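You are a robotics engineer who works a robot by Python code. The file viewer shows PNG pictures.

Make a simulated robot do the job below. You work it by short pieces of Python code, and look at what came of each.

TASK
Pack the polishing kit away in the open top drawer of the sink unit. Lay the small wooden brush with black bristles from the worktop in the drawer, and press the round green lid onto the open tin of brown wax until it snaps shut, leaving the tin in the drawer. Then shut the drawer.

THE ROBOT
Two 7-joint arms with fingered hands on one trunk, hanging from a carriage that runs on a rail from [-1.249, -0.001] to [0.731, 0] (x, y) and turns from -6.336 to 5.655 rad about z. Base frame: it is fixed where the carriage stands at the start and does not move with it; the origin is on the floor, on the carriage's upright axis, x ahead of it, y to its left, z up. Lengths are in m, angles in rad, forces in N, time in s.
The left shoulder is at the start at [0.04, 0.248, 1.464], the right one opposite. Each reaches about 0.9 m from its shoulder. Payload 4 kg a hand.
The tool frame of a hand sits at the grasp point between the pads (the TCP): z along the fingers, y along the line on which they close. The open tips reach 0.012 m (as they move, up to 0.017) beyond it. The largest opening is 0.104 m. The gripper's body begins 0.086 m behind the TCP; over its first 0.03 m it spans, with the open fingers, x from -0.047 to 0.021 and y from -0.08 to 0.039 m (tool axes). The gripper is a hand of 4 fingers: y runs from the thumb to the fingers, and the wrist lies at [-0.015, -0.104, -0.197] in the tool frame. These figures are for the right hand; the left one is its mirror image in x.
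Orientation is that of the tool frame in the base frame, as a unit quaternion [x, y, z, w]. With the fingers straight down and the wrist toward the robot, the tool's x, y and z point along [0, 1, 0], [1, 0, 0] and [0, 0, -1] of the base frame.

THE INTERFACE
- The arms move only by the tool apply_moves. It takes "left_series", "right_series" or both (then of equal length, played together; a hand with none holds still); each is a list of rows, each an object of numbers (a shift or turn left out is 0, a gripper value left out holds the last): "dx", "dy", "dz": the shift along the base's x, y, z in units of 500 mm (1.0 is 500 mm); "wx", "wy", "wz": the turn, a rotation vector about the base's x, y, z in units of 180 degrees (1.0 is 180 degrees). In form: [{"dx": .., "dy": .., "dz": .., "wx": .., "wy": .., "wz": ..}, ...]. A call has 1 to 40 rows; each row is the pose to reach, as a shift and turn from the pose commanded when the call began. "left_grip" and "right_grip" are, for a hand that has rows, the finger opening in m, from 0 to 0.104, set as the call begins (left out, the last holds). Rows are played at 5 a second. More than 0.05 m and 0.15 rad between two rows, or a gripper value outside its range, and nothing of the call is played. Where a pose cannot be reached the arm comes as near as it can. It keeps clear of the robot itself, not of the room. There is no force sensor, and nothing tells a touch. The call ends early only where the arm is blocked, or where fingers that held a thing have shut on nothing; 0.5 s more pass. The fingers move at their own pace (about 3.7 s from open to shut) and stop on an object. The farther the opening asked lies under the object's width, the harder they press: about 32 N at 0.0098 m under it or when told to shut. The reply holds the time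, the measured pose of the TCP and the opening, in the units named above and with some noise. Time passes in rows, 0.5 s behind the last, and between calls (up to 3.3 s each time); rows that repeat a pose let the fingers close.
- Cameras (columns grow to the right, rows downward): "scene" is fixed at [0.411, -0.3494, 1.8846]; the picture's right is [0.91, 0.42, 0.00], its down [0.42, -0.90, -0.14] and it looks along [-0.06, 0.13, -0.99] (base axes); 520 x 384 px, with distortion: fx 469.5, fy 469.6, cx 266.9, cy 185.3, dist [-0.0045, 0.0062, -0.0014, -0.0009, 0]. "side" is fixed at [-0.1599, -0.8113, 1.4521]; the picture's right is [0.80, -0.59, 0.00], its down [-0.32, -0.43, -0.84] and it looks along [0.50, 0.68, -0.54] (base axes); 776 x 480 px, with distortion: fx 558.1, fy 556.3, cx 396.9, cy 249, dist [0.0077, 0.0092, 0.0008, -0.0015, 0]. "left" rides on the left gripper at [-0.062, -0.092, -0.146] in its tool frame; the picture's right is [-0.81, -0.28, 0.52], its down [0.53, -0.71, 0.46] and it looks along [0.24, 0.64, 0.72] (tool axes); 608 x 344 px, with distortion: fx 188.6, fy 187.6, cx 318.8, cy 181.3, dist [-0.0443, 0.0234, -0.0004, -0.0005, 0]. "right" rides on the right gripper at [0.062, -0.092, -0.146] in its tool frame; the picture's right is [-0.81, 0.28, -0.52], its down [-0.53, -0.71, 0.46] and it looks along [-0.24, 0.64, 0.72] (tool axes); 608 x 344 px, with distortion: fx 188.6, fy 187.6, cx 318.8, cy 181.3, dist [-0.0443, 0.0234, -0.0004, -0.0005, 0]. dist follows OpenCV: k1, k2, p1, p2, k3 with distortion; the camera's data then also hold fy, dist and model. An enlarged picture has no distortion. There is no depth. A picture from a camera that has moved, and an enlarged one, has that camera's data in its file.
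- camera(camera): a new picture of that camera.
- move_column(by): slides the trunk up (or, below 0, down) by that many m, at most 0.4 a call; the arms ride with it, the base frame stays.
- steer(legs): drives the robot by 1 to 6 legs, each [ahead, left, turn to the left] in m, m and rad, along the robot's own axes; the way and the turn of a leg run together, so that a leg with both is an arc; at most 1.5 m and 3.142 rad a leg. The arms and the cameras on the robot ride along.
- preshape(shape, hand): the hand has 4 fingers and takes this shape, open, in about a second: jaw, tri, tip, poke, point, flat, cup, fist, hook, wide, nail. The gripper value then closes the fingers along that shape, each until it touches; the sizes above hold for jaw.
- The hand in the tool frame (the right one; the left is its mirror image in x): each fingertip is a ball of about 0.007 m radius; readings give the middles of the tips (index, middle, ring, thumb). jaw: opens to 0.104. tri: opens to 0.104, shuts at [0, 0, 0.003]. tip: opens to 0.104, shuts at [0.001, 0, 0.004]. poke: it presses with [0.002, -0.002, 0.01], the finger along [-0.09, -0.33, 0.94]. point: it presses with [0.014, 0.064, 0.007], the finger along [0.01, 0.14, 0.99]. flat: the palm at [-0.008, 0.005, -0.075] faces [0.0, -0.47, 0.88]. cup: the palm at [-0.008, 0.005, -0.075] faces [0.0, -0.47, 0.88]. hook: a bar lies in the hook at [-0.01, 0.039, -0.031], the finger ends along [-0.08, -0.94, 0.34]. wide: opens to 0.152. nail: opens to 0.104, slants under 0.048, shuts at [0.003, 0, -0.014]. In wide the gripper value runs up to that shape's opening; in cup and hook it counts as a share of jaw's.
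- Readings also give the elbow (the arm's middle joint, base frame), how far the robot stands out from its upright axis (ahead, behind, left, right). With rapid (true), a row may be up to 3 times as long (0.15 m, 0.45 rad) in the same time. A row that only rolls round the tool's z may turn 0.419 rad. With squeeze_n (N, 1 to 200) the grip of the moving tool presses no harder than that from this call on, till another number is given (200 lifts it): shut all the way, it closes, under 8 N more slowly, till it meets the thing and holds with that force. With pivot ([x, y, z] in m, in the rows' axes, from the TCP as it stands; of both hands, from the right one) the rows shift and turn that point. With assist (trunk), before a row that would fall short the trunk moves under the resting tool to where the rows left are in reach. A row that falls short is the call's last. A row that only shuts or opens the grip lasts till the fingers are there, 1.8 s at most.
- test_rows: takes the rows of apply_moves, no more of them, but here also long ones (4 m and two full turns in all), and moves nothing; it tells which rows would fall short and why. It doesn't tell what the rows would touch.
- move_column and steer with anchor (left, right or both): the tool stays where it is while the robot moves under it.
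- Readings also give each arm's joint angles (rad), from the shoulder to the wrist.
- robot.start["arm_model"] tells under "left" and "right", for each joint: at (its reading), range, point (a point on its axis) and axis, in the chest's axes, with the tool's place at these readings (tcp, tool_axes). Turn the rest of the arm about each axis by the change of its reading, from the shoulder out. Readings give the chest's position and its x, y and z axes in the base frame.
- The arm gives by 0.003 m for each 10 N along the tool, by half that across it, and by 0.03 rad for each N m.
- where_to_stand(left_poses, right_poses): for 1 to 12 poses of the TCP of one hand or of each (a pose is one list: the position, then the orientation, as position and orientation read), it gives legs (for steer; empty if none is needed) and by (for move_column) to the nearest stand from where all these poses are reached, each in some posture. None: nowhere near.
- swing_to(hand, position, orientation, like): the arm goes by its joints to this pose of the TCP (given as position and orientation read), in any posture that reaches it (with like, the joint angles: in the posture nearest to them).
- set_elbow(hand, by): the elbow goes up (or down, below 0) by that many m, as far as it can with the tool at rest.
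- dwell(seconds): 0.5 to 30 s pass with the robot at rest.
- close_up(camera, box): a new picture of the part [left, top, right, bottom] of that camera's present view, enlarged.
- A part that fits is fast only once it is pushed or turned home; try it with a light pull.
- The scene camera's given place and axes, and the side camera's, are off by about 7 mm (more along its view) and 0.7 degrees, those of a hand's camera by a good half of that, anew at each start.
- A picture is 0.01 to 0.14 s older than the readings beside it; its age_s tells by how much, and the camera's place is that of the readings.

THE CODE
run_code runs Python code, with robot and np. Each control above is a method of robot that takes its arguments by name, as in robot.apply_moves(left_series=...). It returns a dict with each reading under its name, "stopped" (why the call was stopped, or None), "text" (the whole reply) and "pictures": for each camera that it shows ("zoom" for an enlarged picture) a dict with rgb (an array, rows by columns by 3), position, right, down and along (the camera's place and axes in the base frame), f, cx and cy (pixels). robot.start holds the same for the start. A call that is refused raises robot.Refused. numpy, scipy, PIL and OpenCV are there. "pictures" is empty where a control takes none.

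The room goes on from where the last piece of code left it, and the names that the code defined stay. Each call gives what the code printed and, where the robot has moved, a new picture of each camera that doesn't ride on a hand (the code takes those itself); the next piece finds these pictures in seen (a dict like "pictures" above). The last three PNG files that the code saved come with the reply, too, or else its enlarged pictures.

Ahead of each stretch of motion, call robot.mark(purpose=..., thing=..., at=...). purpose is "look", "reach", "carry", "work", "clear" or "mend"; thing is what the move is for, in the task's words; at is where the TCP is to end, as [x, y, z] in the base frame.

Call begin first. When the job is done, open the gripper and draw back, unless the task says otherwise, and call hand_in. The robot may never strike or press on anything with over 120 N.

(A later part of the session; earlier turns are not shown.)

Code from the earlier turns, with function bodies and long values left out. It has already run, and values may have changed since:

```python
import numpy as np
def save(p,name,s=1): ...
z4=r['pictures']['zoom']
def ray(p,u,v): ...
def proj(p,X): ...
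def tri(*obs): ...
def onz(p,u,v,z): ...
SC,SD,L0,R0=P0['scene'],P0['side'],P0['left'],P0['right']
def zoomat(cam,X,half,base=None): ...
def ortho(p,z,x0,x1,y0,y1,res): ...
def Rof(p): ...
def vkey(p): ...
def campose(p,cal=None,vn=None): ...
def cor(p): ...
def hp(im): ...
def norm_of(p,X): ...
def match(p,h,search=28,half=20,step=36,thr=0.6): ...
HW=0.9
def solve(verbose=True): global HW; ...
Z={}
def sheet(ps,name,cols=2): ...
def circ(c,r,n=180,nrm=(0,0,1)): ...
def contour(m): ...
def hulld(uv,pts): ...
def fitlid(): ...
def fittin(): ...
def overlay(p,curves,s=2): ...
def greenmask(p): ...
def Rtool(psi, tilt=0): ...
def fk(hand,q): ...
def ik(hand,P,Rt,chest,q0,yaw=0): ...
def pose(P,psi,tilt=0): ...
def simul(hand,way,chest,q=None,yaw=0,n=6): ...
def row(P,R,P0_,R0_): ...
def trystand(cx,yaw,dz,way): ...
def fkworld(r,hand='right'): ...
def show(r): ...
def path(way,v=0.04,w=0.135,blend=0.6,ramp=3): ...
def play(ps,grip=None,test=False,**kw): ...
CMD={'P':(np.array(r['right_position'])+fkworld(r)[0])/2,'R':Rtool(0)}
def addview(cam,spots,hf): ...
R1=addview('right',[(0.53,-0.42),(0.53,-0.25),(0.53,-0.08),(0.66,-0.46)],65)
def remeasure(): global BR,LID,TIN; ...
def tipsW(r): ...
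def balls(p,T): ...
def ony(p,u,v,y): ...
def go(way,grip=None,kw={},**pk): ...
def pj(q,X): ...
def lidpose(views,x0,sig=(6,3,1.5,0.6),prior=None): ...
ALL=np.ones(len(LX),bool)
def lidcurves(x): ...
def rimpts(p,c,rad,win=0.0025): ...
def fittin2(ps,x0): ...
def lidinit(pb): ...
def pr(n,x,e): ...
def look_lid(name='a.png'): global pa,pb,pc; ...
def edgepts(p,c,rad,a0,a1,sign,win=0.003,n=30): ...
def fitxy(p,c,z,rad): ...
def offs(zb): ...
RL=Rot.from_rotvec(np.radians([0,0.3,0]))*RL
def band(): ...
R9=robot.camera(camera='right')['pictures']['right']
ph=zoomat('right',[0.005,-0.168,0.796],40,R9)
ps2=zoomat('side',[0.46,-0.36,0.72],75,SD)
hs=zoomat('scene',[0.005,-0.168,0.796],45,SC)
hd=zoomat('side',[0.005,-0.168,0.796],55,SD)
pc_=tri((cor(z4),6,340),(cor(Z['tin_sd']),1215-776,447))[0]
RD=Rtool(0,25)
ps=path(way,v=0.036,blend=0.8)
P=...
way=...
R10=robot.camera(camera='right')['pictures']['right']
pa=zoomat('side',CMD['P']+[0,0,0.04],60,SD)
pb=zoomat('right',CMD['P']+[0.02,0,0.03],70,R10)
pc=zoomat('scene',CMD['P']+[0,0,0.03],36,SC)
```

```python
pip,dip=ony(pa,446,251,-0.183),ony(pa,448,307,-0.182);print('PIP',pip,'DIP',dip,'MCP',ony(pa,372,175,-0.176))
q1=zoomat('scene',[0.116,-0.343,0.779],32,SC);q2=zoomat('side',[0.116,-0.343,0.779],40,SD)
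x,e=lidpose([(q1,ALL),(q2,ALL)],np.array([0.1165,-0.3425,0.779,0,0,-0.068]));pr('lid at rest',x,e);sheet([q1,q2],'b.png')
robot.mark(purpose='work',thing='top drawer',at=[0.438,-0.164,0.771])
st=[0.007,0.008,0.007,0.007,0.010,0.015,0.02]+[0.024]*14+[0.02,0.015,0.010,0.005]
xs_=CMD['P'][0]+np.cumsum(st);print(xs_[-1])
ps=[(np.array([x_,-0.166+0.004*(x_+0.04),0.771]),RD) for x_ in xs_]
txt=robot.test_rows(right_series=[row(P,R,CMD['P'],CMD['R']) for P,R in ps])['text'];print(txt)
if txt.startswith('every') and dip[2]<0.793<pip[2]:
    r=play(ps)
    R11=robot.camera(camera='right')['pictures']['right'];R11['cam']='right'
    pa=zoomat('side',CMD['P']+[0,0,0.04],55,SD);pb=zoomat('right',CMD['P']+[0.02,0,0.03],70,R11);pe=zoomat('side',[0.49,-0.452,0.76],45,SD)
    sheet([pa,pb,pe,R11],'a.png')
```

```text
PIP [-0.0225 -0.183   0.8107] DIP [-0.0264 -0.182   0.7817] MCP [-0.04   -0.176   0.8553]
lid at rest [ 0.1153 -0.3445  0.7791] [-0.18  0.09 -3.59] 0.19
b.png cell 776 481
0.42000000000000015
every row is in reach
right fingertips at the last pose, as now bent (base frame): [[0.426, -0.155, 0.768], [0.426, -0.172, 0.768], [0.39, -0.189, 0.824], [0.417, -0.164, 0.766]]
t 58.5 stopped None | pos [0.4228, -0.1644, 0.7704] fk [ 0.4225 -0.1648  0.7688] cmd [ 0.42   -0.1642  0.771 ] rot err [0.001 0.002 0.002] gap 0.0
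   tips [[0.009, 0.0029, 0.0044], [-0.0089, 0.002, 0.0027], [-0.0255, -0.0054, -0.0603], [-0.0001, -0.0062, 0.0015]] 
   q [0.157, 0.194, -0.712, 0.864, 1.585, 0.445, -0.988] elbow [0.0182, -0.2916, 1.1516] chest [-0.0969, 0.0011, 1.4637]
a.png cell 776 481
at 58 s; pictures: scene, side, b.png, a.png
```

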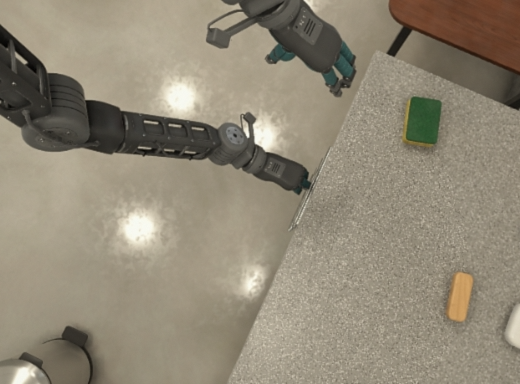

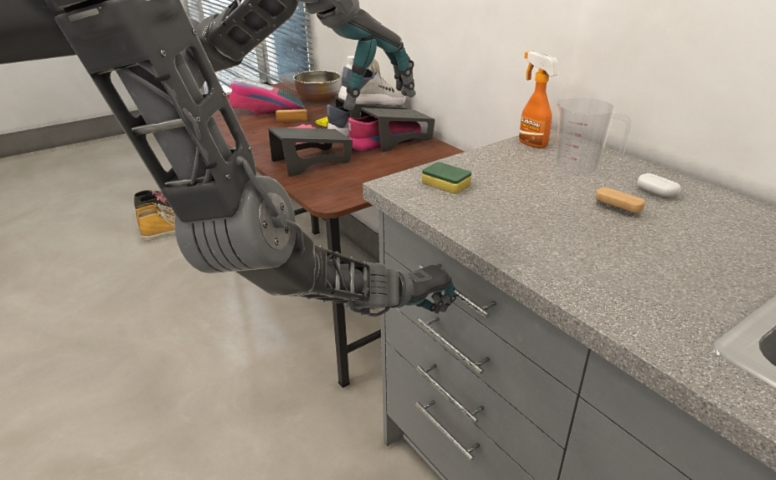

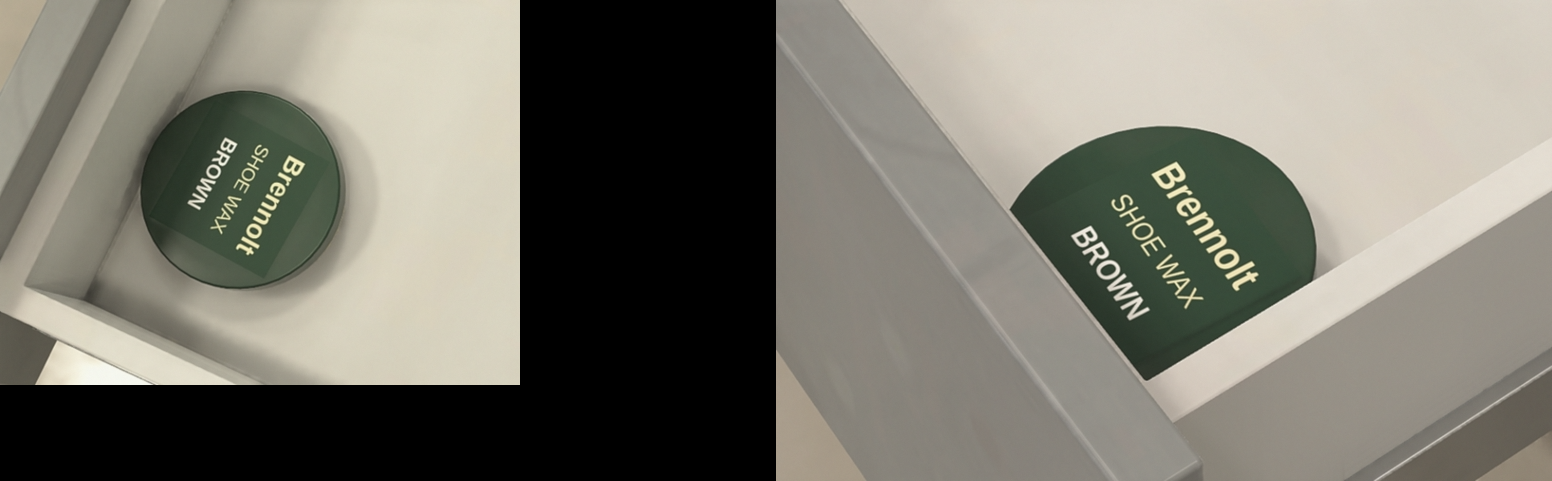

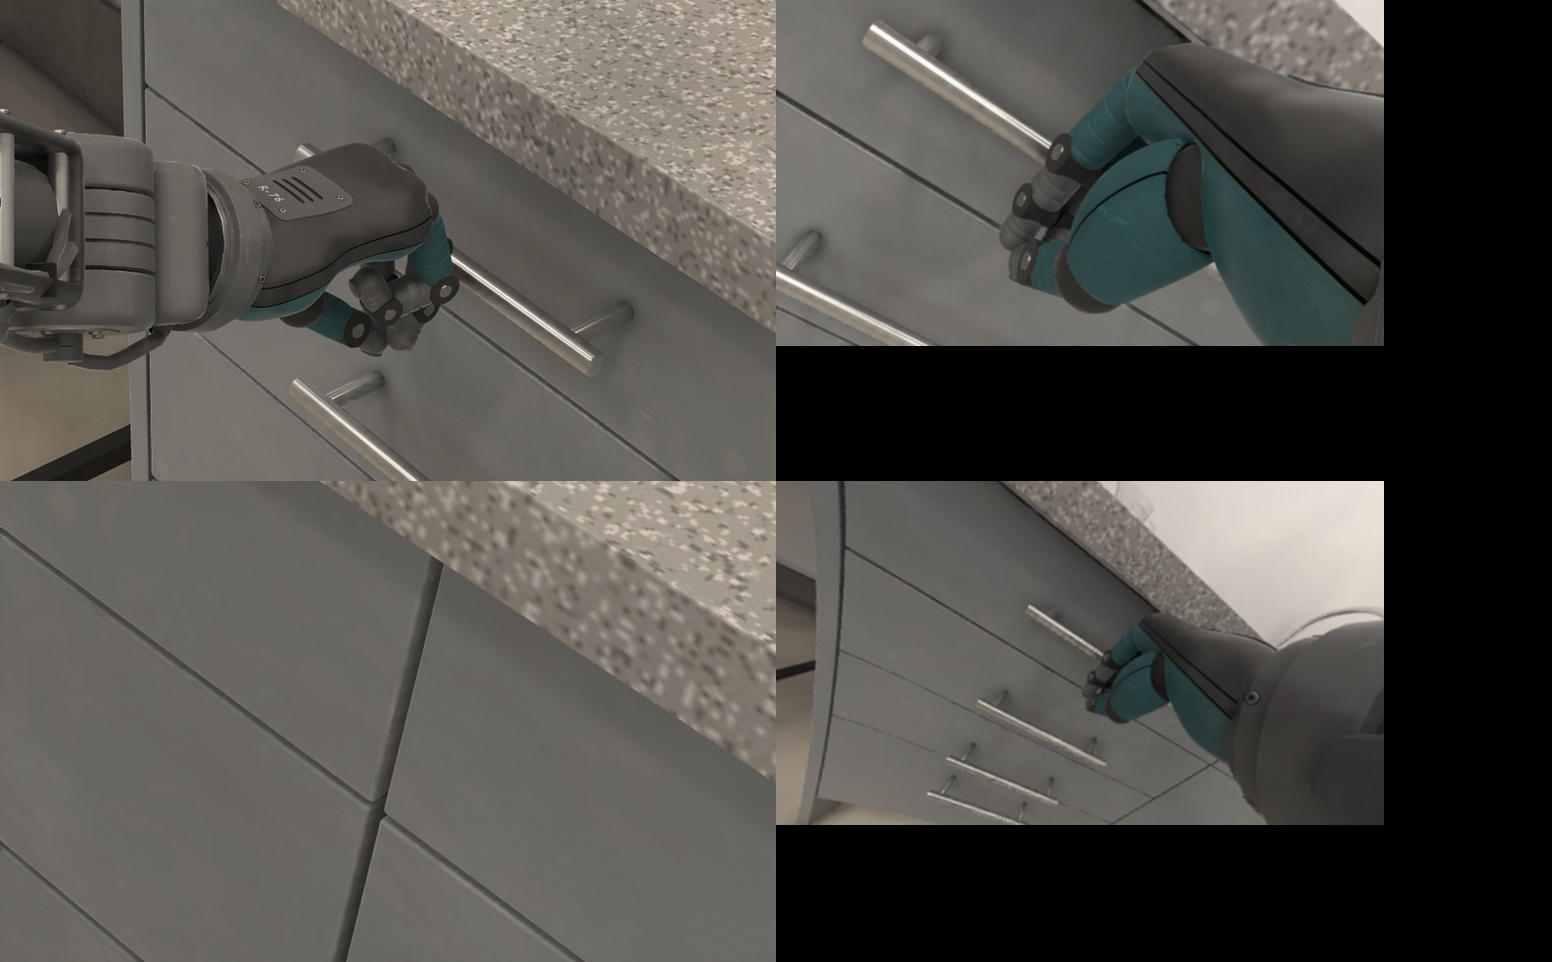

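```python
print('handle end',onz(cor(pa),594,367,0.7948),ony(pa,594,367,-0.2632),tri((cor(pa),594,367),(cor(R11),0,0))[1] if False else '')
print('far end',tri((cor(pa),303,152),(cor(pb),872-776,31)))
pz=zoomat('side',[0.496,-0.452,0.72],40,SD);save(np.clip(pz['rgb']*1.7,0,255).astype(np.uint8),'a.png',2)
print('top edge x',ony(pe,432,560-481,-0.452),ony(pe,373,795-481,-0.452),'second drawer edge x',ony(pe,370,808-481,-0.452),ony(pe,335,955-481,-0.452))
```

```text
handle end [ 0.4528 -0.2658  0.7948] [ 0.4556 -0.2632  0.7917] 
far end (array([ 0.4547, -0.0642,  0.7951]), [0.0004, 0.0004])
top edge x [ 0.4967 -0.452   0.8269] [ 0.4953 -0.452   0.7264] second drawer edge x [ 0.4954 -0.452   0.7204] [ 0.4956 -0.452   0.65  ]
at 58 s; pictures: a.png
```

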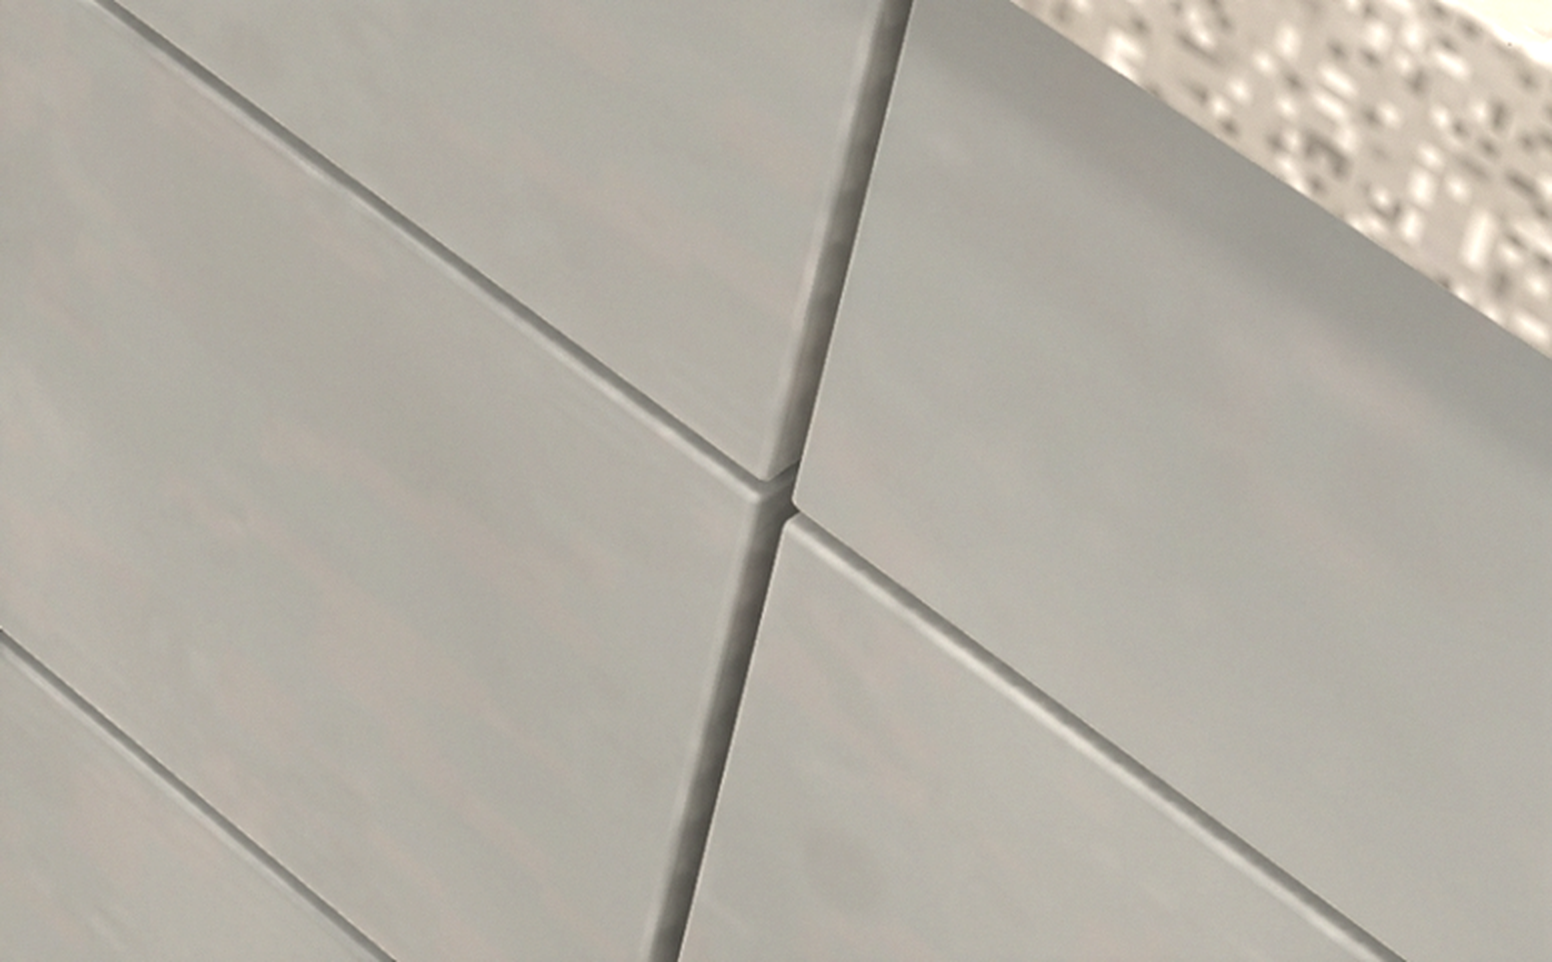

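```python
robot.mark(purpose='clear',thing='top drawer',at=[0.22,-0.2,0.85])
r=go([([0.22,-0.2,0.85],RD)],grip=0.104,v=0.018,ramp=2)
pz=zoomat('side',[0.496,-0.452,0.72],40,SD);save(np.clip(pz['rgb']*1.7,0,255).astype(np.uint8),'a.png')
```

```text
t 61.8 stopped None | pos [0.2229, -0.2003, 0.8476] fk [ 0.2246 -0.1988  0.8478] cmd [ 0.22 -0.2   0.85] rot err [0.001 0.002 0.002] gap 0.0964
   tips [[0.0093, 0.0547, 0.0048], [-0.0082, 0.0591, 0.0046], [-0.0243, -0.007, -0.0556], [-0.0002, -0.0582, 0.0009]] 
   q [-0.492, 0.515, -0.59, 1.698, 1.751, 0.599, -1.276] elbow [-0.1716, -0.3936, 1.1991] chest [-0.0968, 0.0012, 1.4635]
at 62 s; pictures: scene, side, a.png
```

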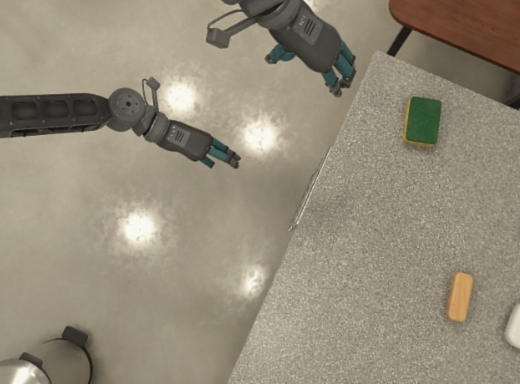

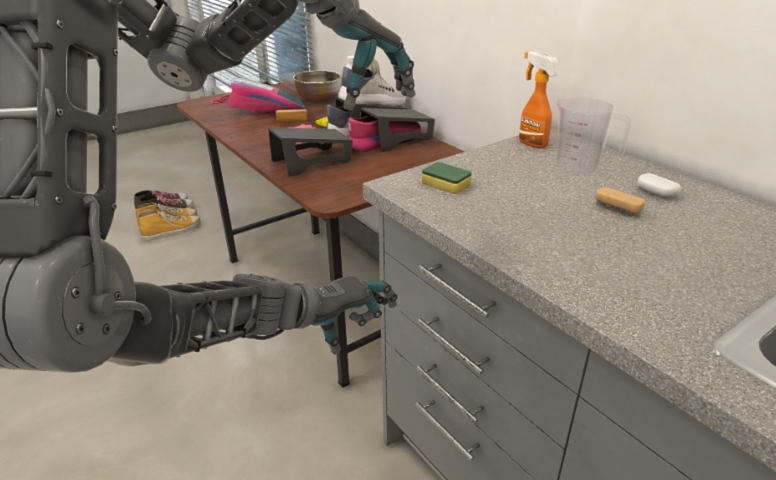

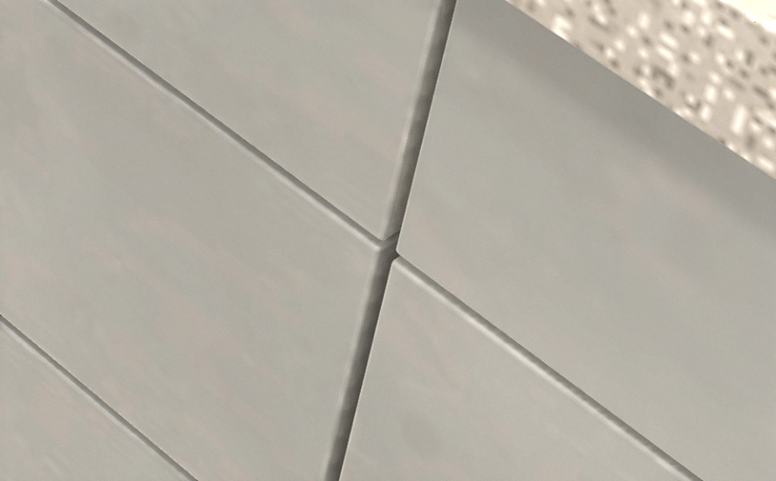

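Request:
hand_in()

```text
Handed in.
```

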